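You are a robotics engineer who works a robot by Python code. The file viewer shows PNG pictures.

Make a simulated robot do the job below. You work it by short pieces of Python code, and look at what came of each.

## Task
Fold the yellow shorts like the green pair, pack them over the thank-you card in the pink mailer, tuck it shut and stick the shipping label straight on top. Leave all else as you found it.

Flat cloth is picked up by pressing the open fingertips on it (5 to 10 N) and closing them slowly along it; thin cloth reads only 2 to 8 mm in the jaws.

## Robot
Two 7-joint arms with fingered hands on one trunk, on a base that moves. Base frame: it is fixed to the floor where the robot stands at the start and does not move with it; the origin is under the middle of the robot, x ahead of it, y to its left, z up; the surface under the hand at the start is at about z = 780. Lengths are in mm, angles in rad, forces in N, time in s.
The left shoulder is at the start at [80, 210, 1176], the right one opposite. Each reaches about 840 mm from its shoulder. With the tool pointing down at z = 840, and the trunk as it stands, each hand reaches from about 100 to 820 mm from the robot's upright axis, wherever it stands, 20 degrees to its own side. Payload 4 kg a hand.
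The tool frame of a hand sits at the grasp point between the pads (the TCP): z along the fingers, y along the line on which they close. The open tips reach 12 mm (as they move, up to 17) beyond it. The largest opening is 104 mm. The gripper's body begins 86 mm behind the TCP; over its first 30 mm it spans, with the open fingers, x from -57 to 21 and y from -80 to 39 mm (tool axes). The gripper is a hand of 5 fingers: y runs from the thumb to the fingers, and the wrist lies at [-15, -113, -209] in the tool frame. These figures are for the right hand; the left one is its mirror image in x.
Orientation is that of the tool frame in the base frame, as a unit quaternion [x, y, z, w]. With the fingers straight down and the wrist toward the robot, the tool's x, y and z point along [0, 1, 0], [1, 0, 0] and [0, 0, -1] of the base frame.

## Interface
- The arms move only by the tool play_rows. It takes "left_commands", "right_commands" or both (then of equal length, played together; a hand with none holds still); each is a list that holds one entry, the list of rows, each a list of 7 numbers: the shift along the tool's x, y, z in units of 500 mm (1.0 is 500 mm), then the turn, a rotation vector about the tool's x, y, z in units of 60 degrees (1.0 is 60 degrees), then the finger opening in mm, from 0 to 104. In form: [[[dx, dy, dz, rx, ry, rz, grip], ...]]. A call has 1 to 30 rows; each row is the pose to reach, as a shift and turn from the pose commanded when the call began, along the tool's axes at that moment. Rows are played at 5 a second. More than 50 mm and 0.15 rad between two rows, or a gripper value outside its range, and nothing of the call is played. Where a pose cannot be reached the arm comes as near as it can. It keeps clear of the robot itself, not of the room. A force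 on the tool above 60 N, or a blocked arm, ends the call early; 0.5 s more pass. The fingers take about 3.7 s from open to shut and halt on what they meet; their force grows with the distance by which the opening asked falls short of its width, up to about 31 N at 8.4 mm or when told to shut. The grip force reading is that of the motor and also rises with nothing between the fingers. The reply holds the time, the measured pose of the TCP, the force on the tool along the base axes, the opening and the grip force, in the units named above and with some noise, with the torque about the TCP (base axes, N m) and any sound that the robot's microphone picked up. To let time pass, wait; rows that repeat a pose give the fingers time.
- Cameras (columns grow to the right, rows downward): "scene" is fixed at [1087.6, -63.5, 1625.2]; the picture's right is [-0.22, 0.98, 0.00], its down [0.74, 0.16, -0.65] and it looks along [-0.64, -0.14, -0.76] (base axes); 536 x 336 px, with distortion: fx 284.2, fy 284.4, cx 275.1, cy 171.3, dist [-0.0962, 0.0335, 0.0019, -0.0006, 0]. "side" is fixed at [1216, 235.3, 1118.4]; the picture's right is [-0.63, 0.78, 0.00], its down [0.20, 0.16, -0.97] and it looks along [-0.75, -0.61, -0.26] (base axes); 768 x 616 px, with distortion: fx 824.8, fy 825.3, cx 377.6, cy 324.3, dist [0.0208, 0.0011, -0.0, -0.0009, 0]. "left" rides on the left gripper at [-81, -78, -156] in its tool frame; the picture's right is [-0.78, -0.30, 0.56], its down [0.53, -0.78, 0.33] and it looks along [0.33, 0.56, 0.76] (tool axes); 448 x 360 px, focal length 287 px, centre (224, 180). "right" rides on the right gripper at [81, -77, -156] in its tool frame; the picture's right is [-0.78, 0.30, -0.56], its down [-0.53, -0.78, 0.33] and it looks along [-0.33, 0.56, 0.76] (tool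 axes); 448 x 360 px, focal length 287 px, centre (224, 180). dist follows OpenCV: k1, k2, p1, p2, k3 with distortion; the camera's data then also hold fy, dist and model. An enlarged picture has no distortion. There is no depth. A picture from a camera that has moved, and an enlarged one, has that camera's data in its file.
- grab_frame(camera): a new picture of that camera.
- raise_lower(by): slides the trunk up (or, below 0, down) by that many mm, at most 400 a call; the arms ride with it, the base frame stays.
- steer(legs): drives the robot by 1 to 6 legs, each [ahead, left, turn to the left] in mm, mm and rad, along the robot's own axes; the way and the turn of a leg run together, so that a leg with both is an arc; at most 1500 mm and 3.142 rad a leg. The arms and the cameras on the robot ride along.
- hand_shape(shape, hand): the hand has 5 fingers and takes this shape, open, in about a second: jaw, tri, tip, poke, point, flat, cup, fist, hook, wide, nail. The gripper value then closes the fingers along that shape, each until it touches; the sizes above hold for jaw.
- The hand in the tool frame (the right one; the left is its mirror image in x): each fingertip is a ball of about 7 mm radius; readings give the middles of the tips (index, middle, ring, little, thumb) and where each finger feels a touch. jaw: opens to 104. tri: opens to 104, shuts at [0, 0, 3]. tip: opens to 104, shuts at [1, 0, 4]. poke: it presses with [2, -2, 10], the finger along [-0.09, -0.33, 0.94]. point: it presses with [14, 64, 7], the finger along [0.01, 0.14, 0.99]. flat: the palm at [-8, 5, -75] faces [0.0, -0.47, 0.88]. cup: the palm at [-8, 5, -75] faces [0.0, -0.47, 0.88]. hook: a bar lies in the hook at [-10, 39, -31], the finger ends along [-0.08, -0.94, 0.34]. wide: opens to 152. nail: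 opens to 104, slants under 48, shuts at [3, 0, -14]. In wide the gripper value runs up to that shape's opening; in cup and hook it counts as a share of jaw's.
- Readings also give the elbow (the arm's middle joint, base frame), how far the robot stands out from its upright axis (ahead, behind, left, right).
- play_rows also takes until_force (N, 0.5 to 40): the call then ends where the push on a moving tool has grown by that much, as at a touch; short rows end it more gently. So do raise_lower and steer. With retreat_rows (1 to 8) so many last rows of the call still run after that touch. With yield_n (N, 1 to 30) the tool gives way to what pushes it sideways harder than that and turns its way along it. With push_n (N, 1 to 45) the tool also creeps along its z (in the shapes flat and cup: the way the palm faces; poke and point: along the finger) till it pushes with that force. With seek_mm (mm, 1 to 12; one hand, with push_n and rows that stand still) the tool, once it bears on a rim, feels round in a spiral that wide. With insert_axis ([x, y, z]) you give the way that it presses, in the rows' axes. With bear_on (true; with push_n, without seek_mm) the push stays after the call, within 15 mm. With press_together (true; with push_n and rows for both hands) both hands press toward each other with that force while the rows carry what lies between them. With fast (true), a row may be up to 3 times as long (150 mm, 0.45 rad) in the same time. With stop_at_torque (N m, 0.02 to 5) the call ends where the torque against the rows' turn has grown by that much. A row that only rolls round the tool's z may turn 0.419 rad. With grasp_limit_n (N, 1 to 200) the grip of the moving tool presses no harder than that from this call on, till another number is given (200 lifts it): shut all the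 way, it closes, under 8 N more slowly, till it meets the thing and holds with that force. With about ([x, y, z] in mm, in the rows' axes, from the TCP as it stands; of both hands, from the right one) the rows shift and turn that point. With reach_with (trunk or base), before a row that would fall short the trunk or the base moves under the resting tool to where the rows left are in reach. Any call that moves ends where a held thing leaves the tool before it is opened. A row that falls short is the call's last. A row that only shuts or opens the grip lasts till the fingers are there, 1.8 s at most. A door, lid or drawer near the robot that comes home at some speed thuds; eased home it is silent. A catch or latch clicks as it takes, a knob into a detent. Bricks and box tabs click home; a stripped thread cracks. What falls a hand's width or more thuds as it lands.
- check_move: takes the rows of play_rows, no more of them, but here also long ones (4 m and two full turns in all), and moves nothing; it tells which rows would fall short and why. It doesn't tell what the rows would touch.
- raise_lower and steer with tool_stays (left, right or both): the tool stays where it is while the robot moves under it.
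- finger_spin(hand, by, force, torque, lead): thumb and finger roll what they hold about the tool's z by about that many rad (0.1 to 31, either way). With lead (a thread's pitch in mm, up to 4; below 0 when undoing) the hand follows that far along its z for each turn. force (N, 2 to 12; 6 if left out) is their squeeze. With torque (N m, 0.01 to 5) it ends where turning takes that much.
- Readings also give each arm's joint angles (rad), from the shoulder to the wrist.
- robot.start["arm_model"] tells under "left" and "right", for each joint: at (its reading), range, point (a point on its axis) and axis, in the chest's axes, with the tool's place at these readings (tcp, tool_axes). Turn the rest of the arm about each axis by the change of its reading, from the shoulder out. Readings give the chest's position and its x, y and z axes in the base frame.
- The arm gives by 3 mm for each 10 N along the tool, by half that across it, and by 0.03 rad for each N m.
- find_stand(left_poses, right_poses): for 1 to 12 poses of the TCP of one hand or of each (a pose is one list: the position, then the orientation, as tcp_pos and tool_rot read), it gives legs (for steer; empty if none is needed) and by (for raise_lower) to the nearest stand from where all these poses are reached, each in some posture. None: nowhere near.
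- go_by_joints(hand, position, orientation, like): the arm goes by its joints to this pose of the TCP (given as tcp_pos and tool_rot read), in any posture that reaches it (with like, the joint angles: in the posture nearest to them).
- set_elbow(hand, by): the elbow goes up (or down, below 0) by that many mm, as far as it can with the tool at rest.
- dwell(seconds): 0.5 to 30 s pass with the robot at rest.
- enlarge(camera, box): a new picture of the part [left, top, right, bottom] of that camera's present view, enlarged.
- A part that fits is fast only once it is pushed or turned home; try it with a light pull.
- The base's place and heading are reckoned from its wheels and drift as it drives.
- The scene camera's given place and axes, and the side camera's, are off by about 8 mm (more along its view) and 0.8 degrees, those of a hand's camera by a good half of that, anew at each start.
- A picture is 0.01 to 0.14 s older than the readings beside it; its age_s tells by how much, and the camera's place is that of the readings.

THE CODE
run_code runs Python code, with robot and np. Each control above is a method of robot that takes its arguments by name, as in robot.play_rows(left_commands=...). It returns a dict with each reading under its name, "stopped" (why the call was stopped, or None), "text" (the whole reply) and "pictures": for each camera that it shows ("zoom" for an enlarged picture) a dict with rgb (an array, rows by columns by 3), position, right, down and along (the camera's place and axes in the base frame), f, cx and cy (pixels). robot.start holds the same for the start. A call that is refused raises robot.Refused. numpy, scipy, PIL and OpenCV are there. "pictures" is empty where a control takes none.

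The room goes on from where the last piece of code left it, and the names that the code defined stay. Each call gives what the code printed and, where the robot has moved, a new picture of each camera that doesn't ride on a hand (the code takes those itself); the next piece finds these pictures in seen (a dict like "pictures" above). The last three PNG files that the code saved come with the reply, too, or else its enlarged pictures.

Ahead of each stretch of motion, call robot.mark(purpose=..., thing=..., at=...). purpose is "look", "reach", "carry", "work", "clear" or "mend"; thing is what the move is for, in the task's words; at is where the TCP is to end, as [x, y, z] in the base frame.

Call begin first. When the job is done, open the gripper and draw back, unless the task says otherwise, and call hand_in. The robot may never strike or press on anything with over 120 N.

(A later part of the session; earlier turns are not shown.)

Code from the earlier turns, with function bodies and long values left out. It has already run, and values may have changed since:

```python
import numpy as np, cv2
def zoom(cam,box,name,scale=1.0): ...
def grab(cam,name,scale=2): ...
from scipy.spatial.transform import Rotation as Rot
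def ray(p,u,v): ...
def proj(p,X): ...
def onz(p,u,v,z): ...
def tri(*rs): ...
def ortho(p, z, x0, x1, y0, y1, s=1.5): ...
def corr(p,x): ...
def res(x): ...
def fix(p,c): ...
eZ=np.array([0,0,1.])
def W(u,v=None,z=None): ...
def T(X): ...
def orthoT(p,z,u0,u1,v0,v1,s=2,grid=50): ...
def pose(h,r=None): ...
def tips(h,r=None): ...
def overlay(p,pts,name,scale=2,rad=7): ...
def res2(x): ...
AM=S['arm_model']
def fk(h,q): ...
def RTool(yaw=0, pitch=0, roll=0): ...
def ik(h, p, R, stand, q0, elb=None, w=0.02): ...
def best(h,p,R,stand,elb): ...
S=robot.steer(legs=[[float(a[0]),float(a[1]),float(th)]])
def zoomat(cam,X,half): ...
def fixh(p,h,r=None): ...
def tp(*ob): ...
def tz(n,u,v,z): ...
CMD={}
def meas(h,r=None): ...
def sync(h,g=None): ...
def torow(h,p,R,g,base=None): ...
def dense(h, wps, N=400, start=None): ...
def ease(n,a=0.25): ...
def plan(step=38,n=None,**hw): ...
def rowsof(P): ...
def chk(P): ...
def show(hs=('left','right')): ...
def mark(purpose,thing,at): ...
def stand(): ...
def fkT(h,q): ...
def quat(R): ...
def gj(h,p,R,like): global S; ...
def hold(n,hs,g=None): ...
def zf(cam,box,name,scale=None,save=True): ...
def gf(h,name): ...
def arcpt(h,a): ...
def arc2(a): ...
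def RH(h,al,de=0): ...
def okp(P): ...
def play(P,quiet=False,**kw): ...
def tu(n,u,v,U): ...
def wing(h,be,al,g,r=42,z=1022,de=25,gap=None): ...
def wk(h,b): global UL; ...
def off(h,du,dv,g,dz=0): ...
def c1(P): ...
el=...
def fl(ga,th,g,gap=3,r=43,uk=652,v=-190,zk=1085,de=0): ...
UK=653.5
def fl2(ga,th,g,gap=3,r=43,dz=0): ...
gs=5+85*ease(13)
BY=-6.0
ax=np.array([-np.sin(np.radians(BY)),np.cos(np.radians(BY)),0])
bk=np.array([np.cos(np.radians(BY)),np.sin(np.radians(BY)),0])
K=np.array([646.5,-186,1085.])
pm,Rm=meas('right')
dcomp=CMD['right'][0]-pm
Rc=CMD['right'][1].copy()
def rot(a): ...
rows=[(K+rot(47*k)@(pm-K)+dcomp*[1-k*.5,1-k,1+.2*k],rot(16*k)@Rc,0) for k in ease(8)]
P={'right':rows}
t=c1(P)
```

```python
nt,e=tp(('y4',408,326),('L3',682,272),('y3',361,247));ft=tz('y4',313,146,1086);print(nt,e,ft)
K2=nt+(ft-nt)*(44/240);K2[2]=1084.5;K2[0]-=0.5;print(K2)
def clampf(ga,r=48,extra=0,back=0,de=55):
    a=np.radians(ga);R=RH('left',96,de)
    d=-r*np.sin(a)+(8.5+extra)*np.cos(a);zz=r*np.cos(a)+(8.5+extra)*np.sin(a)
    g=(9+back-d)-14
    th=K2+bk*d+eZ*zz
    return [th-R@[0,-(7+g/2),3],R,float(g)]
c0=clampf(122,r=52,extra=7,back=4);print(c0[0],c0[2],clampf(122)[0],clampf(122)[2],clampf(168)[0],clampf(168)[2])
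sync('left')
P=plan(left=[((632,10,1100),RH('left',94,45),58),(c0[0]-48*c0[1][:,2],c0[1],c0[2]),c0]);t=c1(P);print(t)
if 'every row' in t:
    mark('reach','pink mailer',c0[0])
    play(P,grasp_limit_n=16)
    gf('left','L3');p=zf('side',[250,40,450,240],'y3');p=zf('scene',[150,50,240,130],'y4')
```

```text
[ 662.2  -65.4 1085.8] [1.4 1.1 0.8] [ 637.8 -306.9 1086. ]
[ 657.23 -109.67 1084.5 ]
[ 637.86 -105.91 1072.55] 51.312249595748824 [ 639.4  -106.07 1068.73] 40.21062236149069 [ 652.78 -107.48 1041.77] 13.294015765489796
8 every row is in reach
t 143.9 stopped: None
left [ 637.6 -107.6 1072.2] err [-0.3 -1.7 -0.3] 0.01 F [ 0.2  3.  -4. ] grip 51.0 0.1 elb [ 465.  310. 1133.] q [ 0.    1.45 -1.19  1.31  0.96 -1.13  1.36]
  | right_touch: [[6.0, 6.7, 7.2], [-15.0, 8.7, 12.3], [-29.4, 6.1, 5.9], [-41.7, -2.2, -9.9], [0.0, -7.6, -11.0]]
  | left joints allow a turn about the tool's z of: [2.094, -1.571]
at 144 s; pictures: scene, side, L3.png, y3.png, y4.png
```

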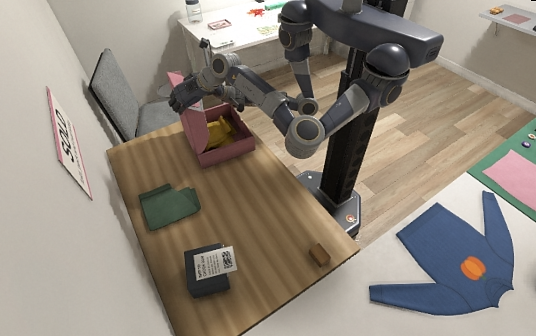

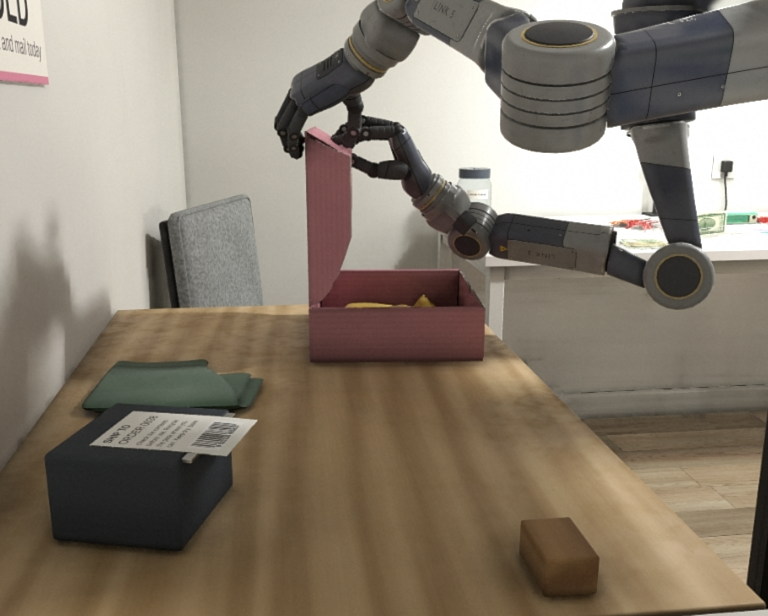

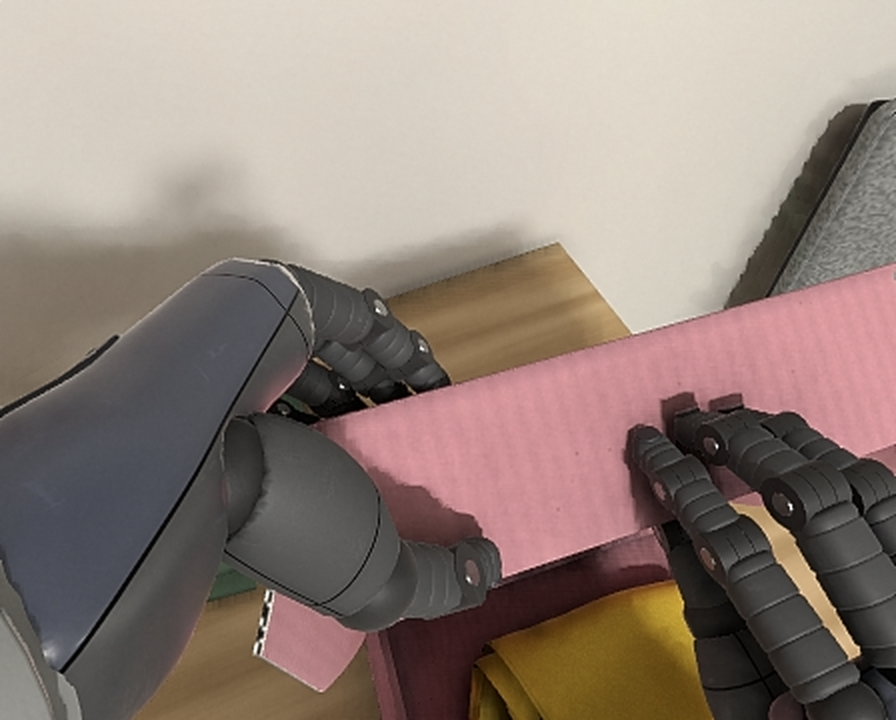

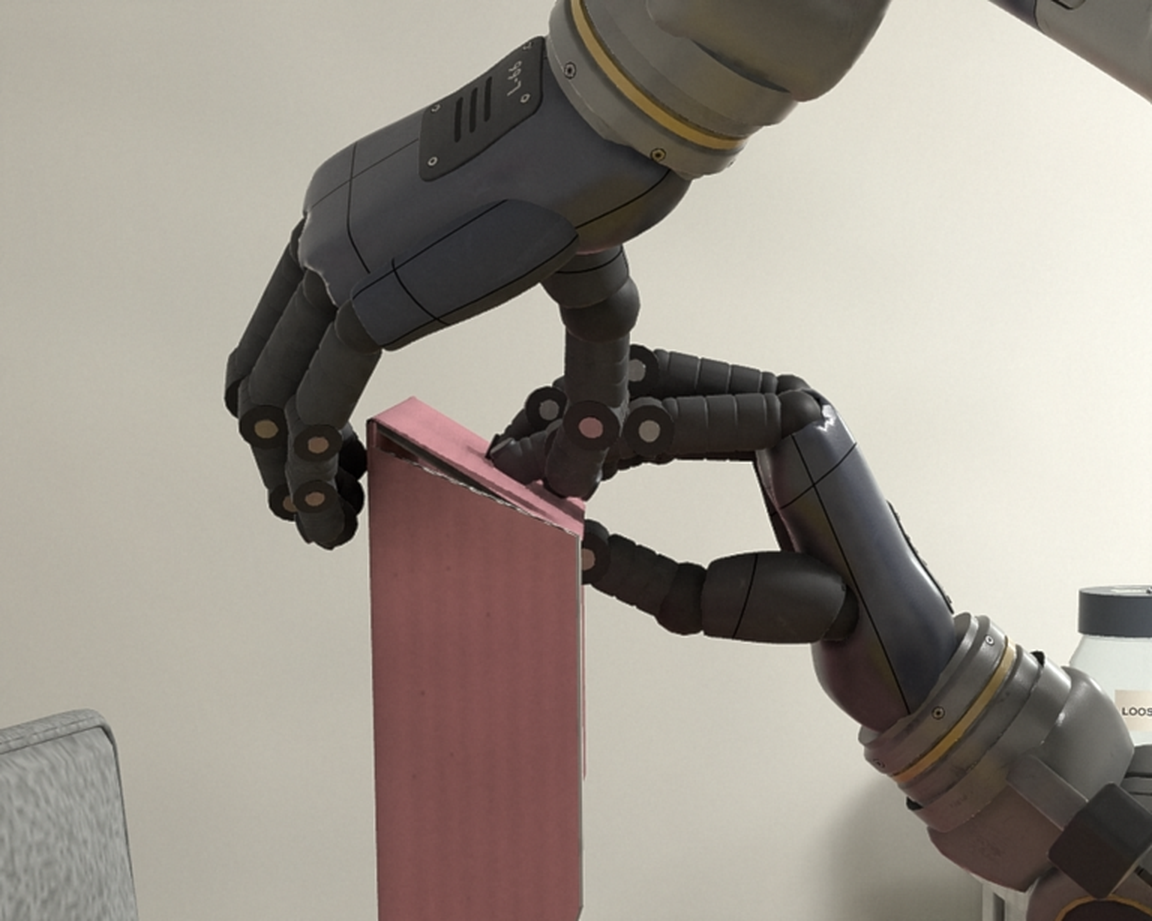

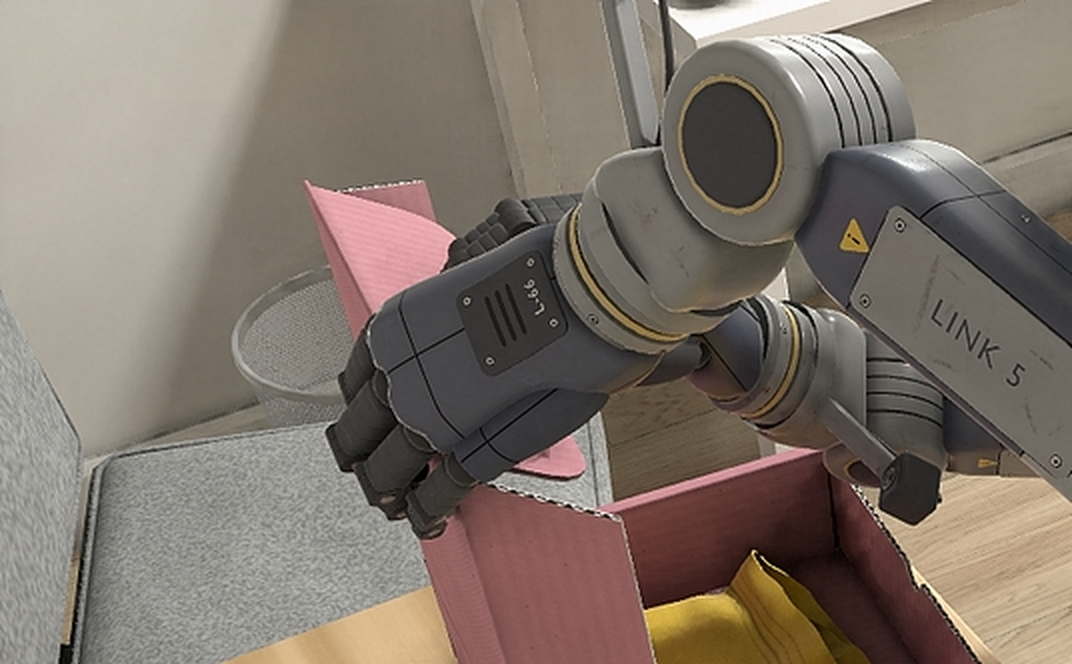

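```python
pr,Rr=meas('right')
wr=[(pr+[-6,0,2],Rr,40),(pr+[-60,-12,6],RTool(4,84),48),((525,-310,1055),RH('right',40,20)@Rot.from_euler('z',-25,degrees=True).as_matrix(),55),((545,-400,1038),RH('right',68,30),60),((590,-415,1035),RH('right',84,32),66)]
print(RH('right',40,20)@Rot.from_euler('z',-25,degrees=True).as_matrix())
Pr=plan(right=wr);print(c1(Pr))
wr[2]=((525,-310,1055),RH('right',40,20)@Rot.from_euler('z',25,degrees=True).as_matrix(),55)
print(RH('right',40,20)@Rot.from_euler('z',25,degrees=True).as_matrix())
Pr2=plan(right=wr);print(c1(Pr2))
```

```text
[[-0.03  0.69  0.72]
 [ 0.52 -0.6   0.6 ]
 [ 0.85  0.4  -0.34]]
24 every row is in reach
[[ 0.51  0.47  0.72]
 [-0.12 -0.79  0.6 ]
 [ 0.85 -0.4  -0.34]]
40 every row is in reach
at 144 s; pictures: scene, side
```

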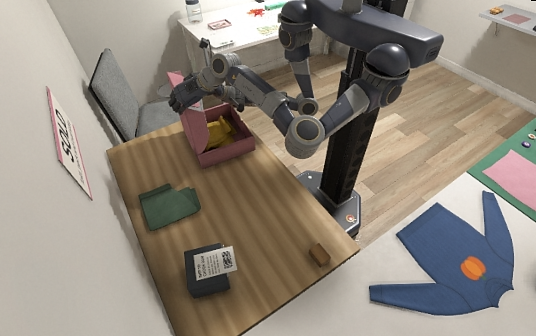

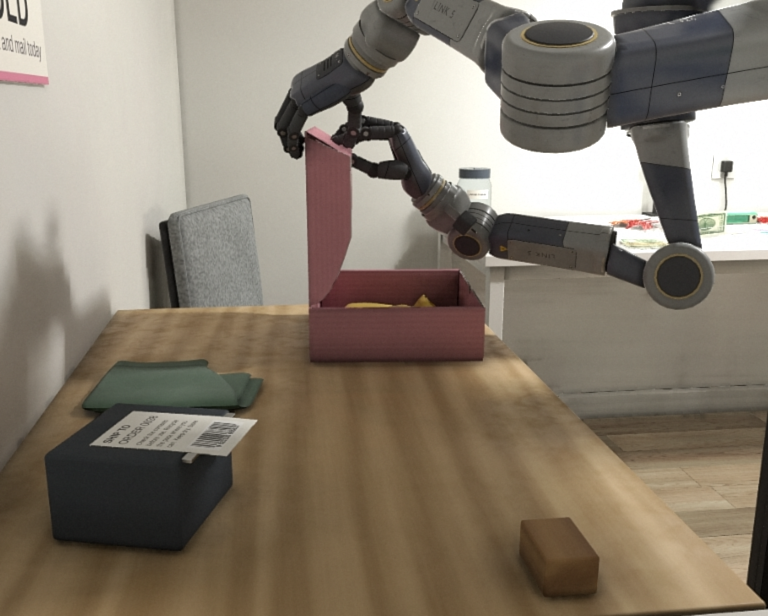

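```python
mark('work','pink mailer',clampf(168)[0])
play({'left':[tuple(clampf(122,r=50,extra=3,back=2)),tuple(clampf(124,r=48)),tuple(clampf(126,r=47))]},quiet=True)
n=len(Pr['right'])
gl=np.r_[[126]*7,126+42*ease(12),[168]*(n-19)]
P={'left':[tuple(clampf(g,r=47)) for g in gl],'right':Pr['right']}
t=c1(P);print(t)
if 'every row' in t:
    play(P,grasp_limit_n=18)
    gf('left','L3');p=zf('side',[250,60,430,220],'y3');gf('right','R3')
```

```text
24 every row is in reach
t 151.1 stopped: None
left [ 653.3 -108.5 1041.6] err [ 0.5 -1.  -1.2] 0.006 F [-1.1  2.7 -4. ] grip 16.5 11.3 elb [ 463.  309. 1117.] q [-0.    1.4  -1.21  1.27  0.92 -1.08  1.33]
right [ 590.4 -414.6 1034.2] err [ 0.4  0.4 -0.8] 0.008 F [ 0.1  0.1 -0.4] grip 66.7 0.0 elb [ 279. -369. 1023.] q [ 1.15  1.1  -0.3   0.81  1.46 -1.77 -0.11]
  | left_touch: [[-4.5, 6.6, 3.4], [11.0, 7.8, 2.3], -, -, [-1.6, -2.4, 2.2]]
  | left joints allow a turn about the tool's z of: [1.92, -1.396]
  | right joints allow a turn about the tool's z of: [1.745, -0.698]
at 151 s; pictures: scene, side, L3.png, y3.png, R3.png
```

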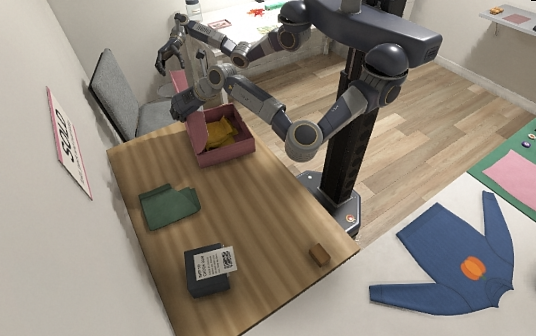

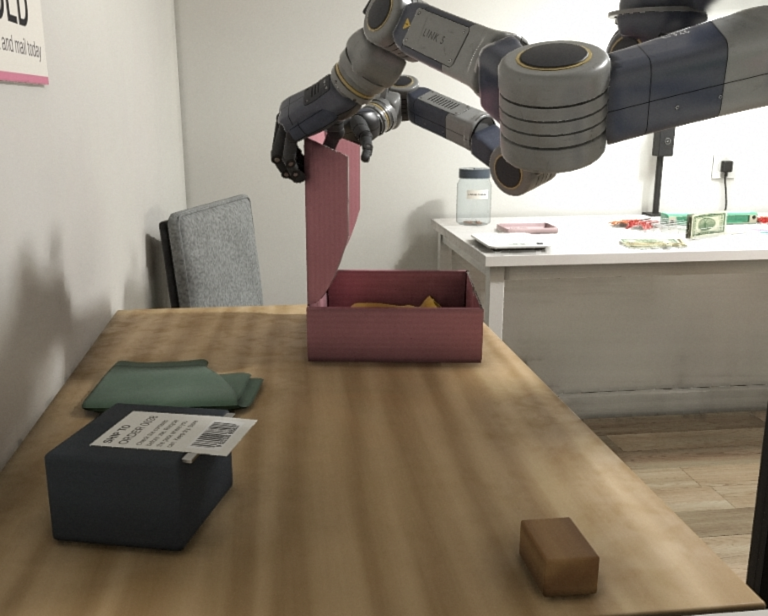

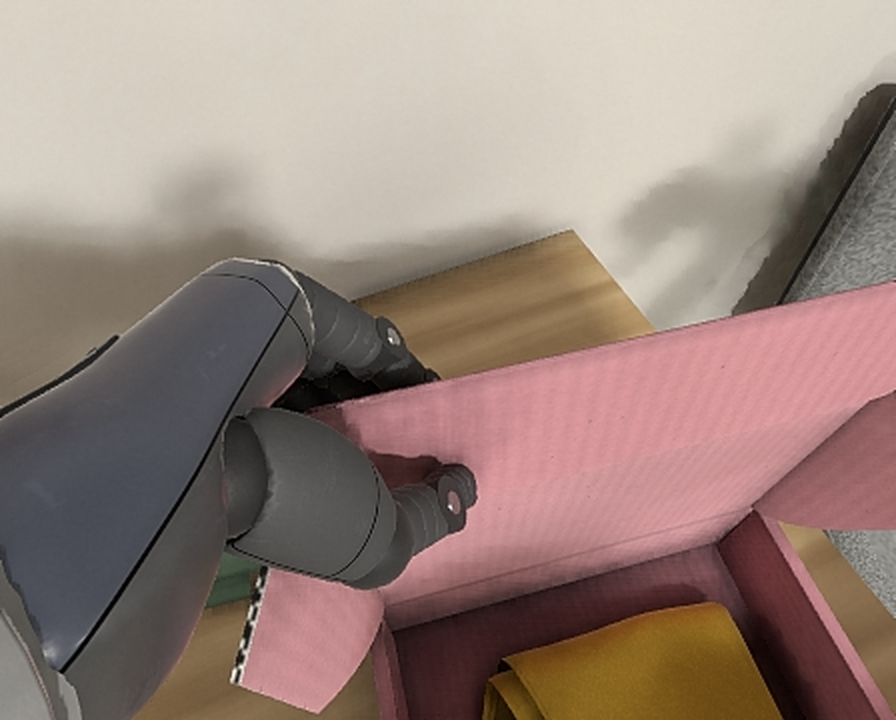

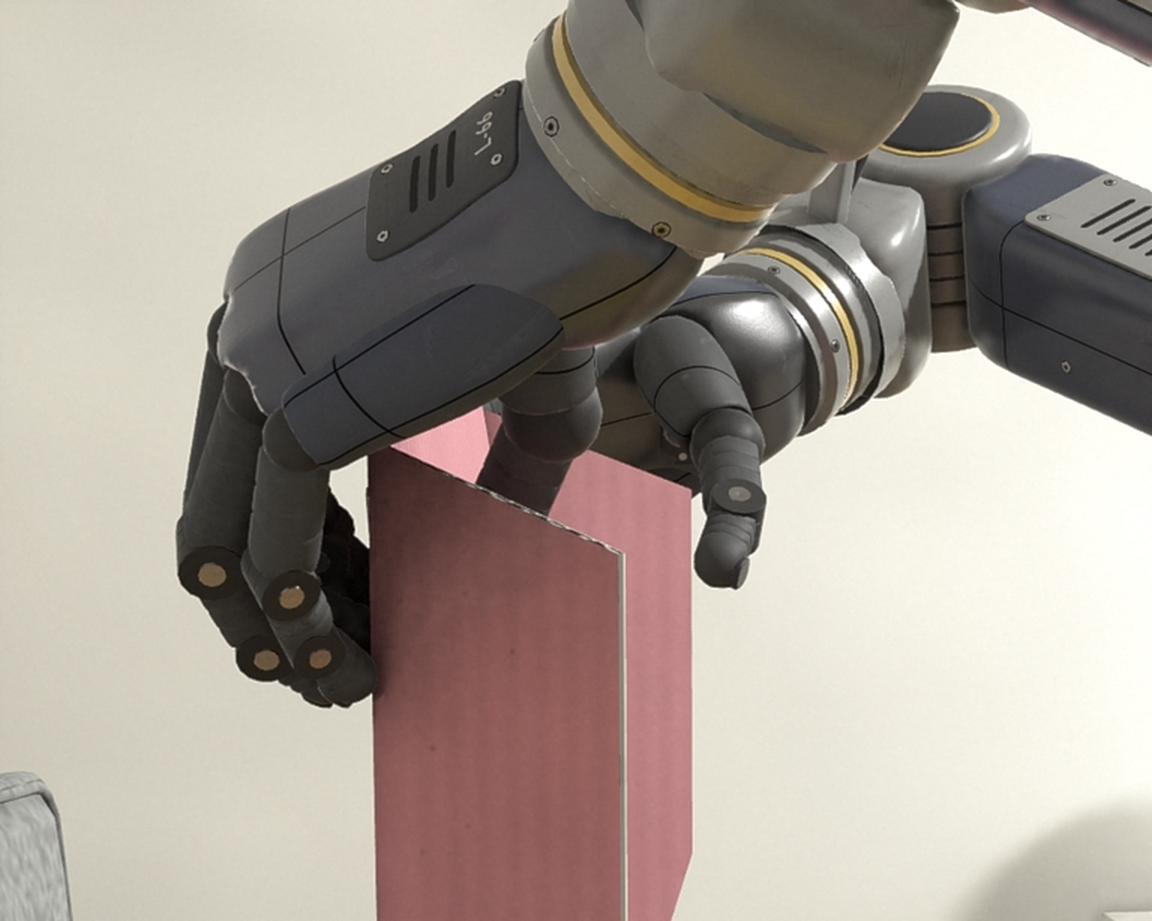

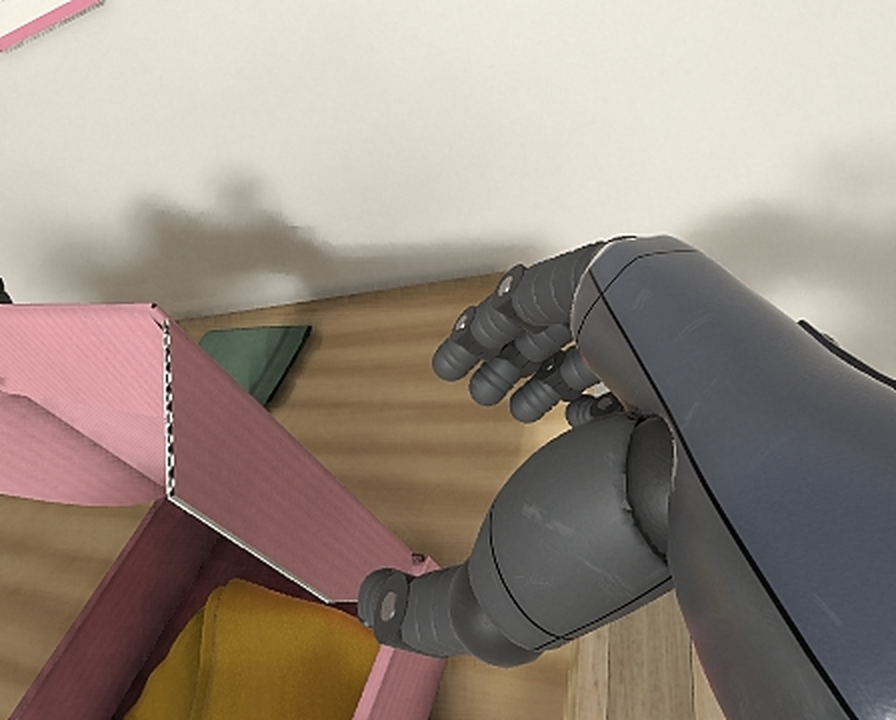

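```python
zf('scene',[145,45,275,170],'a1')
zf('side',[250,40,520,380],'a2')
gf('right','a3')
```

```text
at 151 s; pictures: a1.png, a2.png, a3.png
```

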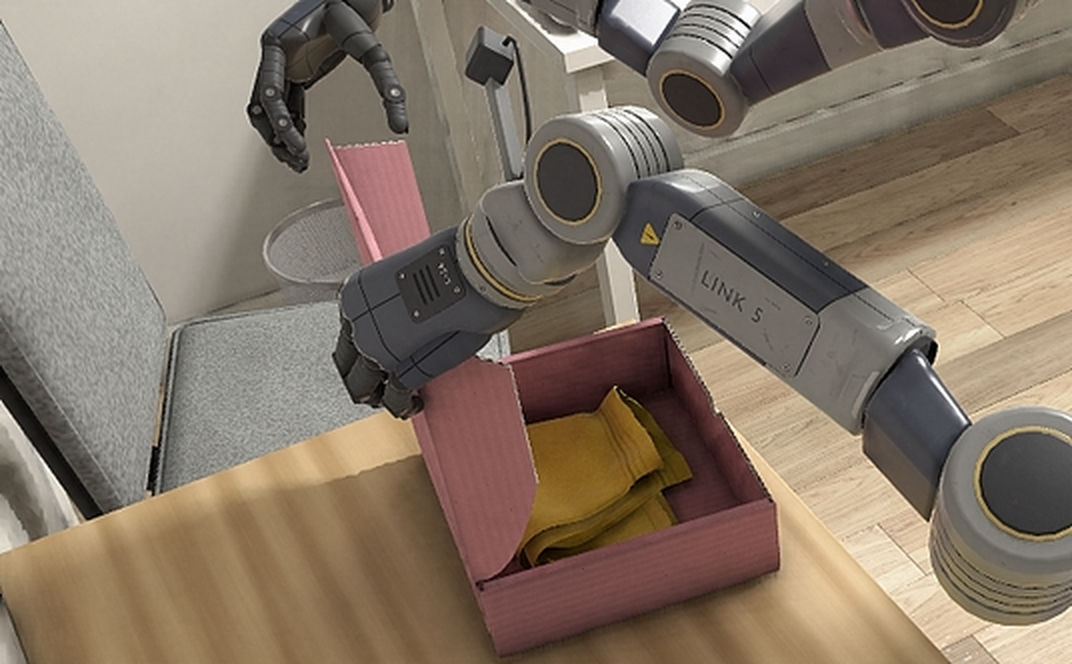

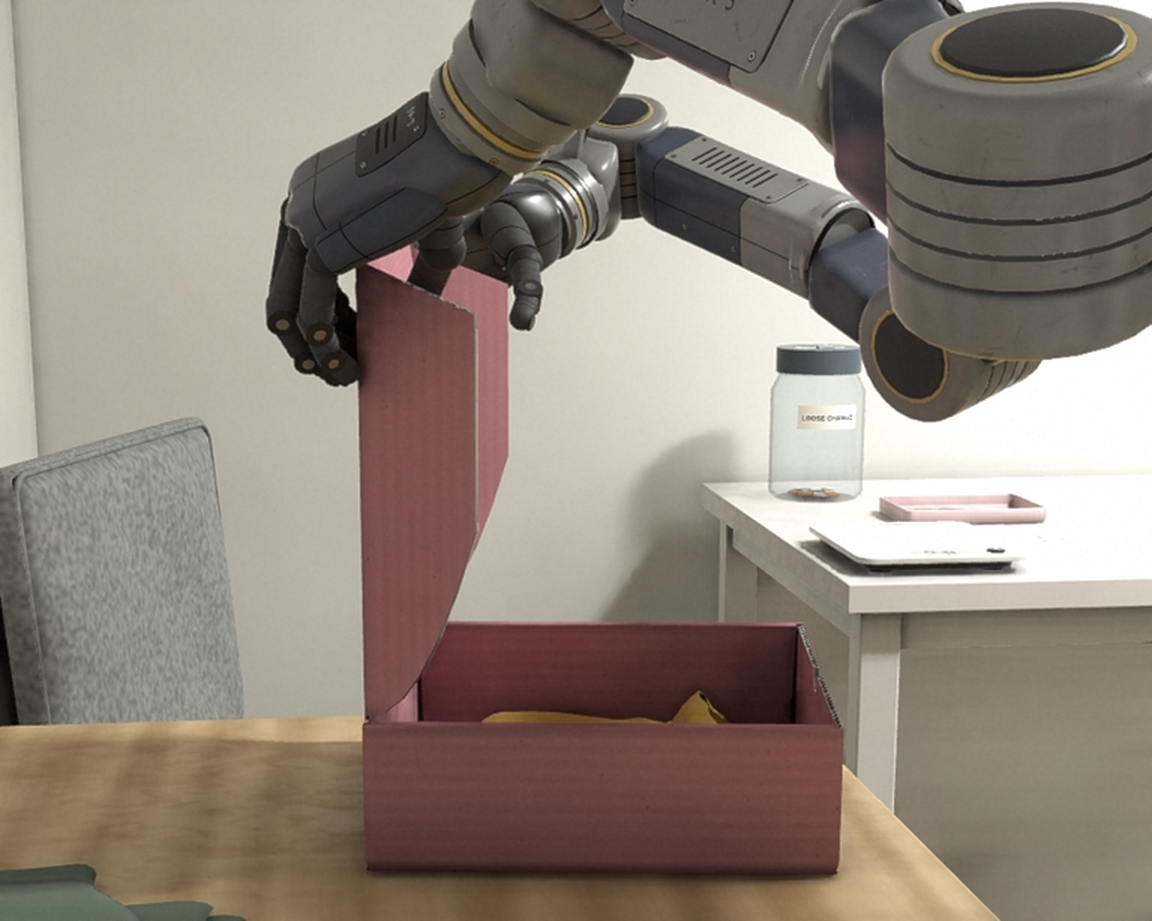

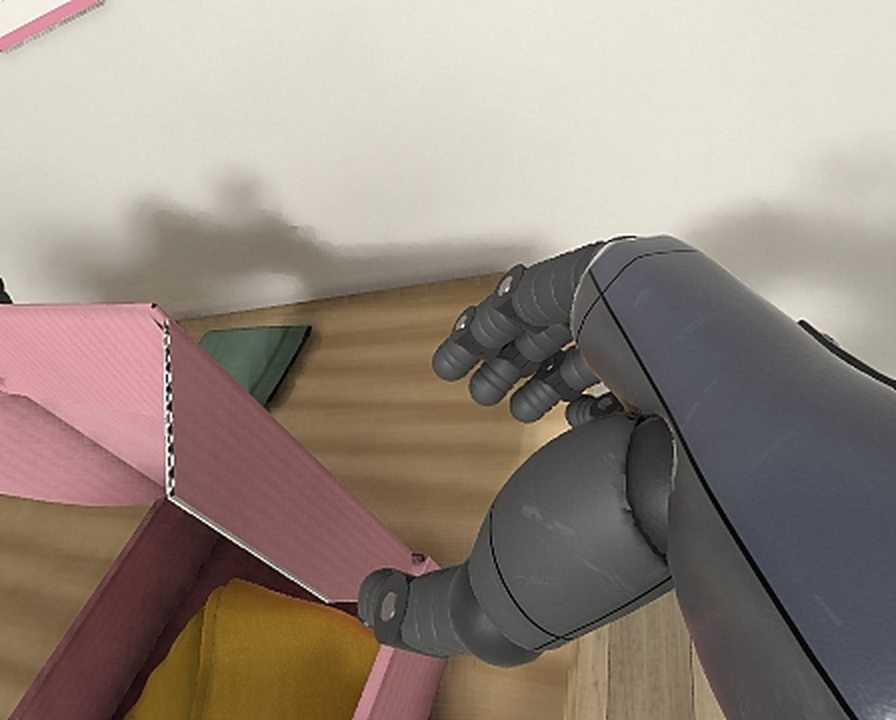

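```python
print('nb bottom',tp(('a1',499,656),('a2',368,870)),tz('a1',499,656,781.6))
print('nf bottom',tp(('a1',779,569),('a2',837,873)),tz('a1',779,569,781.6))
print('nf top',tp(('a1',776,502),('a2',841,727)),tz('a1',776,502,857))
print('nb top',tp(('a1',481,592),('a2',364,723)),tz('a1',481,592,857))
print('ff top',tp(('a1',664,318),('a2',799,624)),tz('a1',664,318,857))
print('far lid top',tp(('a1',328,140),('a3',160,312)))
print('far wing top corner',tp(('a1',404,141),('a3',171,496),('a2',507,283)))
print('near wing lower corner',tp(('a1',537,483),('a2',479,528)))
print('near wing top corner',tp(('a1',511,366),('a2',476,316)))
print(K2,bk, CMD['left'][0],CMD['left'][2])
print(S['text'][:1500])
```

```text
nb bottom (array([666.2, -62.9, 781.5]), array([0.1, 0.1])) [666.2 -62.8 781.6]
nf bottom (array([435.7, -23.6, 782.9]), array([0.3, 0.3])) [435.4 -24.7 781.6]
nf top (array([436. , -21.7, 858.4]), array([0.5, 0.5])) [434.8 -23.1 857. ]
nb top (array([666.8, -57.2, 858.8]), array([0.1, 0.1])) [666.3 -59.  857. ]
ff top (array([ 395.1, -283.5,  856.7]), array([0.2, 0.2])) [ 395.2 -283.1  857. ]
far lid top (array([ 624.9, -313.1, 1083.7]), array([0.3, 0.3]))
far wing top corner (array([ 566. , -333. , 1055.8]), array([0.8, 0.5, 0.4]))
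near wing lower corner (array([612.6, -34.4, 957.1]), array([1., 1.]))
near wing top corner (array([ 612.3,  -35.1, 1055.5]), array([0.2, 0.2]))
[ 657.23 -109.67 1084.5 ] [ 0.99 -0.1   0.  ] [ 652.89 -107.49 1042.75] 13.086104074672036
t: 151.1
left_tcp_pos: [394.6, -531.9, 1041.6]
left_tool_rot: [0.897, 0.325, -0.282, 0.1]
left_contact_force: [1.1, 2.7, -4.0]
left_ft_torque: [-0.93, 0.22, -0.13]
left_grip_width: 16.5
left_gripper_force: 11.3
left_shape: jaw
left_fingertips: [[-5.6, 12.1, 3.1], [11.2, 14.2, 2.6], [27.4, 19.7, -1.3], [42.8, 13.3, -11.6], [-2.1, -8.2, 0.4]]
left_touch: [[-4.5, 6.6, 3.4], [11.0, 7.8, 2.3], -, -, [-1.6, -2.4, 2.2]]
left_joint angles: [-0.003, 1.396, -1.21, 1.272, 0.92, -1.079, 1.333]
left_elbow: [548.0, -99.0, 1117.0]
right_tcp_pos: [136.7, -708.4, 1034.2]
right_tool_rot: [0.82, 0.301, 0.458, -0.167]
right_contact_force: [0.2, 0.0, -0.4]
right_ft_torque: [-0.11, -0.02, -0.29]
right_grip_width: 66.7
right_gripper_force: 0.0
right_shape: jaw
right_fingertips: [[6.2, 40.3, 3.9], [-11.5, 39.7, 3.9], [-26.5, 41.3, 0.2], [-43.2, 42.1, -12.4], [0.5, -40.9, 3.9]]
right_joint angles: [1.147, 1.101, -0.297, 0.812, 1.456, -1.77, -0.108]
right_elbow: [-56.0, -459.0, 1023.0]
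left joints allow a turn about the tool's z of: [1.92, -1.396]
right joints allow a turn about the tool's z of: [1.745, -0.698]
trunk travel left (down, up): [-551.0, 289.0]
robot x, y, heading: [115.3, -11.7, -0.753]
stands out: [620.0, 270.0, 290.0, 730.0]
chest position: [120.7, -12.2, 1176.0]
chest axes: [[0.7284, -0.6852, -0.003], [0.6852, 0.7284, 0.0017], [0.001, -0.0033, 1.0]]
at 151 s; pictures: none, as the robot has not moved
```

```python
def setbox(nb,psi):
    global H0,eb,el,PSI
    PSI=psi;a=np.radians(psi);eb=np.array([np.cos(a),np.sin(a),0]);el=np.array([-np.sin(a),np.cos(a),0])
    H0=np.array([nb[0],nb[1],857.])-133.75*el-1.5*eb
setbox((666.3,-61.5),-9.4)
print(H0, H0-121.5*el, H0+121.5*el)
def lidf(ph):
    a=np.radians(ph);return -np.cos(a)*eb+np.sin(a)*eZ, np.sin(a)*eb+np.cos(a)*eZ
def wc(h,ph,be,r=42,s=172,off=0,back=0,de=45,lead=8,lag=0,g=None):
    sg=1 if h=='left' else -1;es,en=lidf(ph);b=np.radians(be)
    C=H0+s*es+sg*121.5*el
    th=C+r*(-np.sin(b)*en+sg*np.cos(b)*el)+(8.5+off)*(np.cos(b)*en+sg*np.sin(b)*el)
    R=Rot.from_rotvec(-el*np.radians(90-ph-lag)).as_matrix()@RH(h,90-sg*PSI+lead,de)
    if g is None:
        # index tip centre 9+back above the lid
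        g=(9+back-(th-C)@en-(R@[-6*sg,0,1])@en)/(R[:,1]@en)-14
    return [th-R@[0,-(7+g/2),3],R,float(g)]
st=stand()
for de0,de1,lag1,lead in [(40,40,0,8),(40,55,0,8),(40,55,20,8),(45,45,30,8),(40,60,30,8),(40,65,15,8)]:
    ws={h:[wc(h,90,45,de=de0,lead=lead,back=15),wc(h,90,108,de=de0,lead=lead)]+[wc(h,90-f*68,108,de=de0+f*(de1-de0),lag=f*lag1,lead=lead) for f in np.linspace(0.1,1,10)] for h in('left','right')}
    print(de0,de1,lag1,lead,c1(ws))
    for h in ws:
        q=np.array(S[h+'_joint angles']);out=[]
        for p,R,g in ws[h]:
            q,e,pts=ik(h,p,R,st,q);out.append(round(e))
        print('  ',h,out,q.round(2),'elbow',pts[3].round(),'wrist',pts[5].round(),'g',round(g))
print(AM['left']['range'])
```

```text
[ 642.98 -193.21  857.  ] [ 623.13 -313.08  857.  ] [662.82 -73.34 857.  ]
40 40 0 8 12 every row is in reach
   left [0, 0, 0, 0, 0, 0, 0, 0, 0, 0, 0, 0] [ 1.11  0.34 -2.05  1.58  0.16  0.44  0.36] elbow [201. 392. 896.] wrist [382. 153. 871.] g 39
   right [0, 0, 0, 0, 0, 0, 0, 0, 0, 0, 0, 0] [ 1.35  0.14 -0.13  1.34  1.86 -1.87 -1.36] elbow [ 179. -155.  877.] wrist [ 284. -437.  871.] g 39
40 55 0 8 12 every row is in reach
   left [0, 0, 0, 0, 0, 0, 0, 0, 0, 0, 0, 0] [ 1.48  0.22 -2.44  1.65  0.67  0.39 -0.43] elbow [164. 369. 887.] wrist [337. 123. 881.] g 39
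   right [0, 0, 0, 0, 0, 0, 0, 0, 0, 0, 0, 0] [ 1.43 -0.03 -0.12  1.55  1.81 -1.73 -1.47] elbow [ 170. -104.  877.] wrist [ 251. -393.  881.] g 39
40 55 20 8 12 every row is in reach
   left [0, 0, 0, 0, 0, 0, 0, 0, 0, 0, 0, 0] [ 1.21  0.21 -2.15  1.82 -0.73 -0.28  1.21] elbow [179. 363. 885.] wrist [348. 121. 943.] g 41
   right [0, 0, 0, 0, 0, 0, 0, 0, 0, 0, 0, 0] [ 1.45  0.01 -0.18  1.72  1.54 -1.66 -1.11] elbow [ 171. -117.  876.] wrist [ 262. -395.  943.] g 41
45 45 30 8 12 every row is in reach
   left [0, 0, 0, 0, 0, 0, 0, 0, 0, 0, 0, 0] [ 0.91  0.36 -1.82  1.8   0.01 -0.27  0.86] elbow [221. 386. 897.] wrist [385. 141. 954.] g 45
   right [0, 0, 0, 0, 0, 0, 0, 0, 0, 0, 0, 0] [ 1.43  0.15 -0.24  1.62  1.51 -1.73 -0.87] elbow [ 176. -159.  877.] wrist [ 291. -426.  954.] g 45
40 60 30 8 12 every row is in reach
   left [0, 0, 0, 0, 0, 0, 0, 0, 0, 0, 0, 0] [ 0.7   0.32 -1.74  1.87 -0.47 -0.63  1.13] elbow [232. 366. 893.] wrist [352. 105. 980.] g 46
   right [0, 0, 0, 0, 0, 0, 0, 0, 0, 0, 0, 0] [ 1.46  0.01 -0.24  1.84  1.36 -1.61 -0.95] elbow [ 170. -118.  876.] wrist [ 271. -381.  980.] g 46
40 65 15 8 12 every row is in reach
   left [0, 0, 0, 0, 0, 0, 0, 0, 0, 0, 0, 0] [ 0.84  0.32 -2.04  1.8  -1.18 -0.64  1.6 ] elbow [225. 377. 895.] wrist [319.  94. 937.] g 40
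   right [0, 0, 0, 0, 0, 0, 0, 0, 0, 0, 0, 0] [ 1.48 -0.13 -0.16  1.82  1.55 -1.58 -1.3 ] elbow [167. -76. 881.] wrist [ 243. -361.  937.] g 40
[[-1.8675, 1.8675], [-1.15192, 2.16421], [-2.56563, 2.56563], [0.03491, 2.56563], [-2.86234, 2.86234], [-2.00713, 2.00713], [-3.00197, 3.00197]]
at 151 s; pictures: scene, side
```

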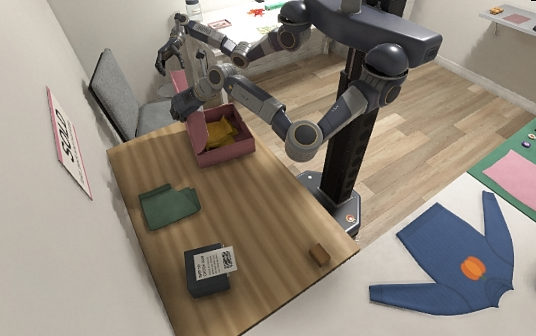

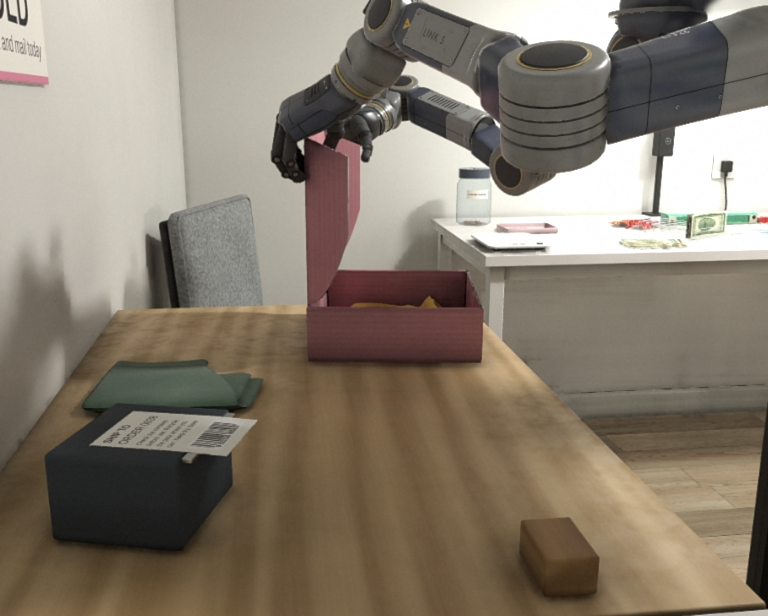

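```python
GW=40
def pre(h,d=22):
    sg=1 if h=='left' else -1
    p,R,g=wc(h,90,61,r=43,de=40,g=GW);return [p+sg*d*el,R,g]
rel=[clampf(a,r=47) for a in (155,140,125,110,97)]
up=clampf(80,r=44,extra=10,back=10)
out=[up[0]+el*85+eZ*2,Rot.from_matrix([up[1],pre('left')[1]]).mean().as_matrix(),52]
print([ (p.round(),round(g)) for p,R,g in rel+[up,out,pre('left'),pre('right')]])
P1=plan(step=14,left=rel+[up])
print(len(P1['left']),c1(P1))
mark('clear','mailer front flap',up[0])
r=play(P1)
zf('scene',[145,45,275,170],'a1')
zf('side',[250,40,520,380],'a2')
gf('right','a3')
```

```text
[(array([ 648., -107., 1048.]), 23), (array([ 644., -107., 1056.]), 32), (array([ 640., -106., 1067.]), 38), (array([ 638., -106., 1079.]), 42), (array([ 638., -106., 1090.]), 43), (array([ 647., -107., 1113.]), 45), (array([ 661.,  -23., 1115.]), 52), (array([ 664.,  -24., 1031.]), 40), (array([ 609., -360., 1031.]), 40)]
7 7 every row is in reach
t 153.3 stopped: None
left [ 646.8 -108.2 1112.5] err [-0.1 -1.4 -0.3] 0.006 F [-0.7  2.  -3.9] grip 45.1 0.1 elb [ 468.  301. 1156.] q [-0.03  1.53 -1.13  1.25  1.02 -1.2   1.31]
  | left joints allow a turn about the tool's z of: [1.92, -1.222]
at 153 s; pictures: scene, side, a1.png, a2.png, a3.png
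```

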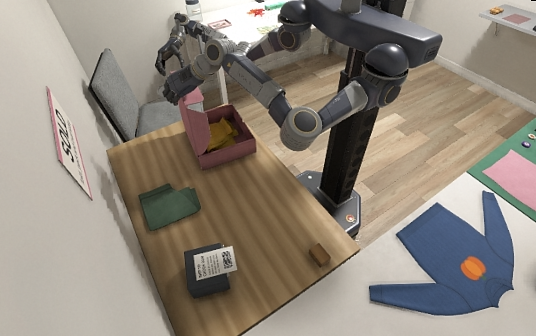

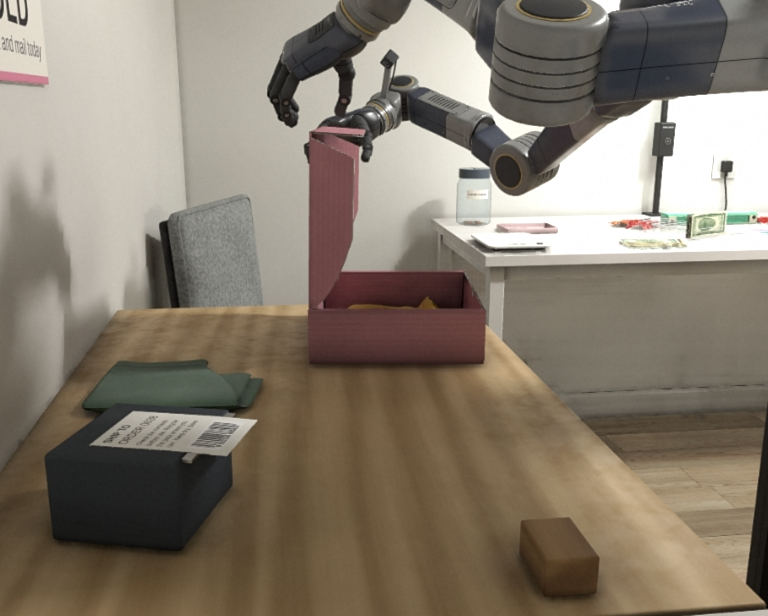

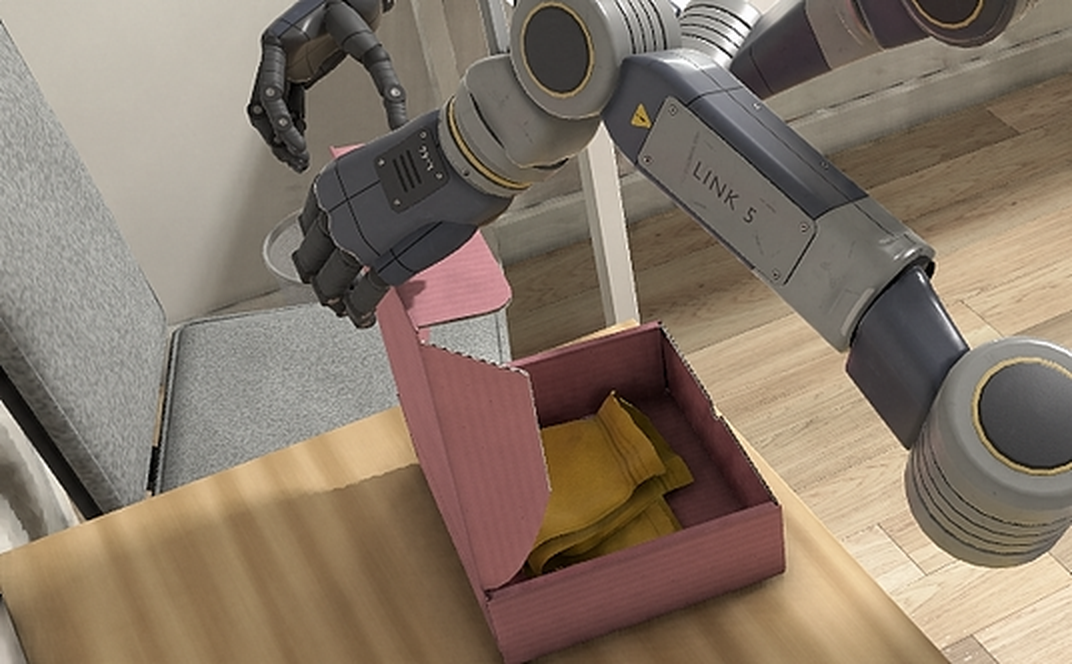

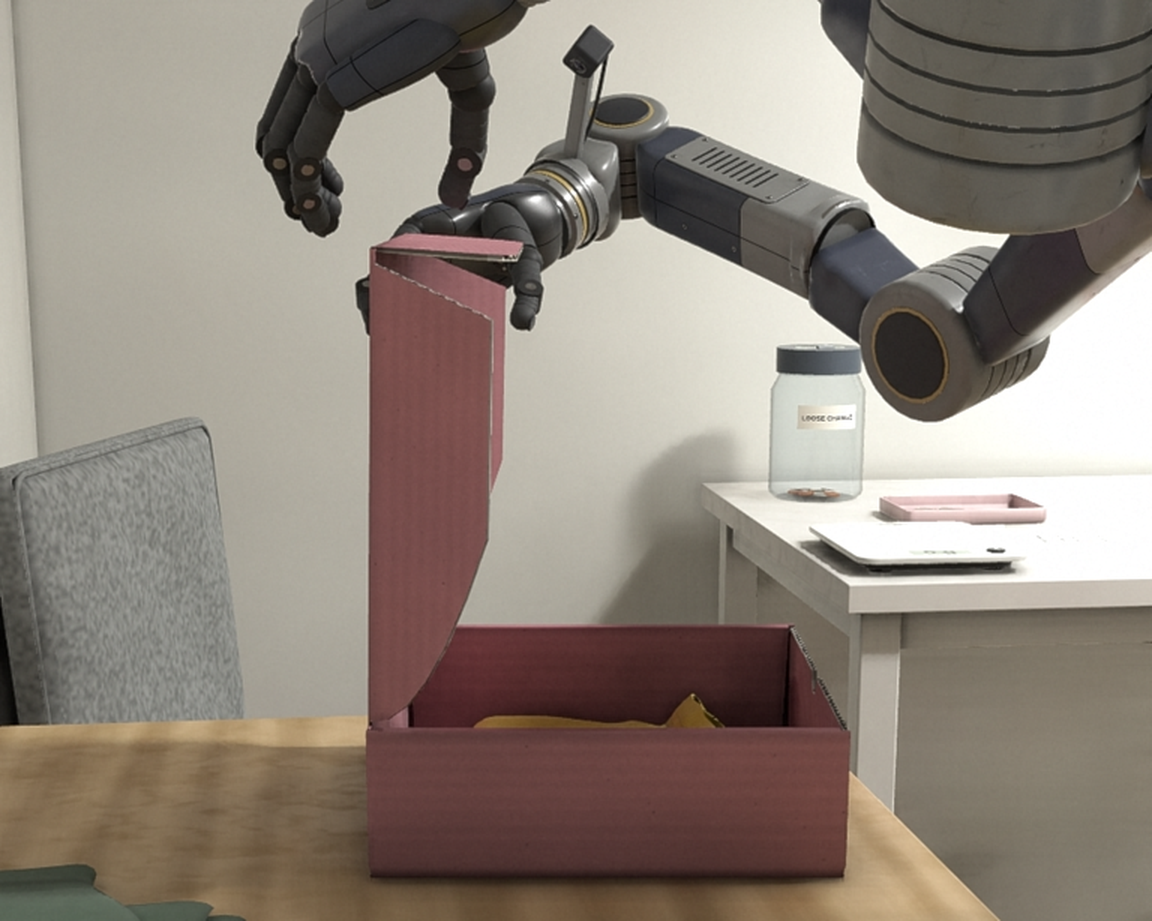

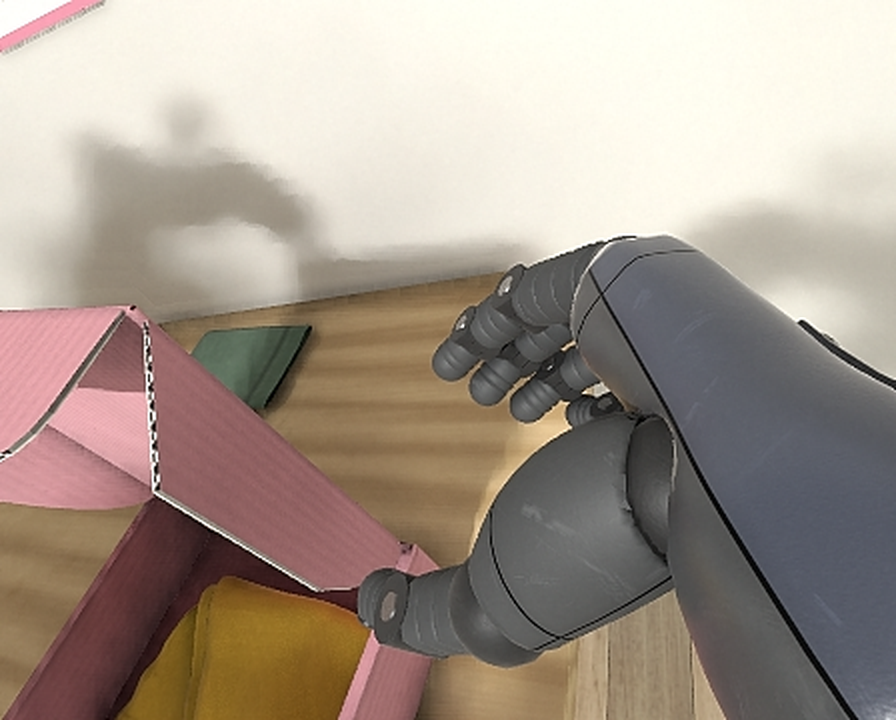

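```python
print('nb bottom',tp(('a1',505,663),('a2',371,877)),tz('a1',505,663,781.6))
print('nf bottom',tp(('a1',785,572),('a2',844,877)),tz('a1',785,572,781.6))
print('nf top',tp(('a1',781,504),('a2',848,731)),tz('a1',781,504,857))
print('nb top',tp(('a1',487,599),('a2',368,729)),tz('a1',487,599,857))
print('ff top',tp(('a1',659,322),('a2',791,627)),tz('a1',659,322,857))
print('far lid top',tp(('a1',332,147),('a3',135,311)))
print('near lid top',tp(('a1',419,329),('a2',372,250)))
print('near flap tip',tp(('a1',511,296),('a2',521,257)))
print('near wing lower corner',tp(('a1',549,490),('a2',490,536)))
print('near wing top corner',tp(('a1',526,372),('a2',491,320)))
print('far wing top corner',tp(('a3',158,491),('a2',505,288)))
```

```text
nb bottom (array([665.1, -54.7, 780.3]), array([0.1, 0.1])) [665.2 -53.6 781.6]
nf bottom (array([433.3, -18.3, 782.4]), array([0.1, 0.1])) [433.  -19.  781.6]
nf top (array([433.2, -19. , 856.9]), array([0.5, 0.5])) [432.7 -19.  857. ]
nb top (array([665.4, -49.5, 857.5]), array([0.1, 0.1])) [665.5 -50.  857. ]
ff top (array([ 400.4, -282.9,  855. ]), array([0.1, 0.1])) [ 401.6 -280.3  857. ]
far lid top (array([ 626.3, -299.8, 1084.9]), array([0.3, 0.3]))
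near lid top (array([ 657.1,  -62. , 1084.7]), array([0.9, 0.9]))
near flap tip (array([ 589.4,  -70.5, 1080. ]), array([2.4, 2.4]))
near wing lower corner (array([608.1, -26.1, 954.5]), array([0.9, 0.9]))
near wing top corner (array([ 606.4,  -25.9, 1054.2]), array([0.3, 0.3]))
far wing top corner (array([ 568. , -322.8, 1053.7]), array([0.1, 0.1]))
at 153 s; pictures: none, as the robot has not moved
```

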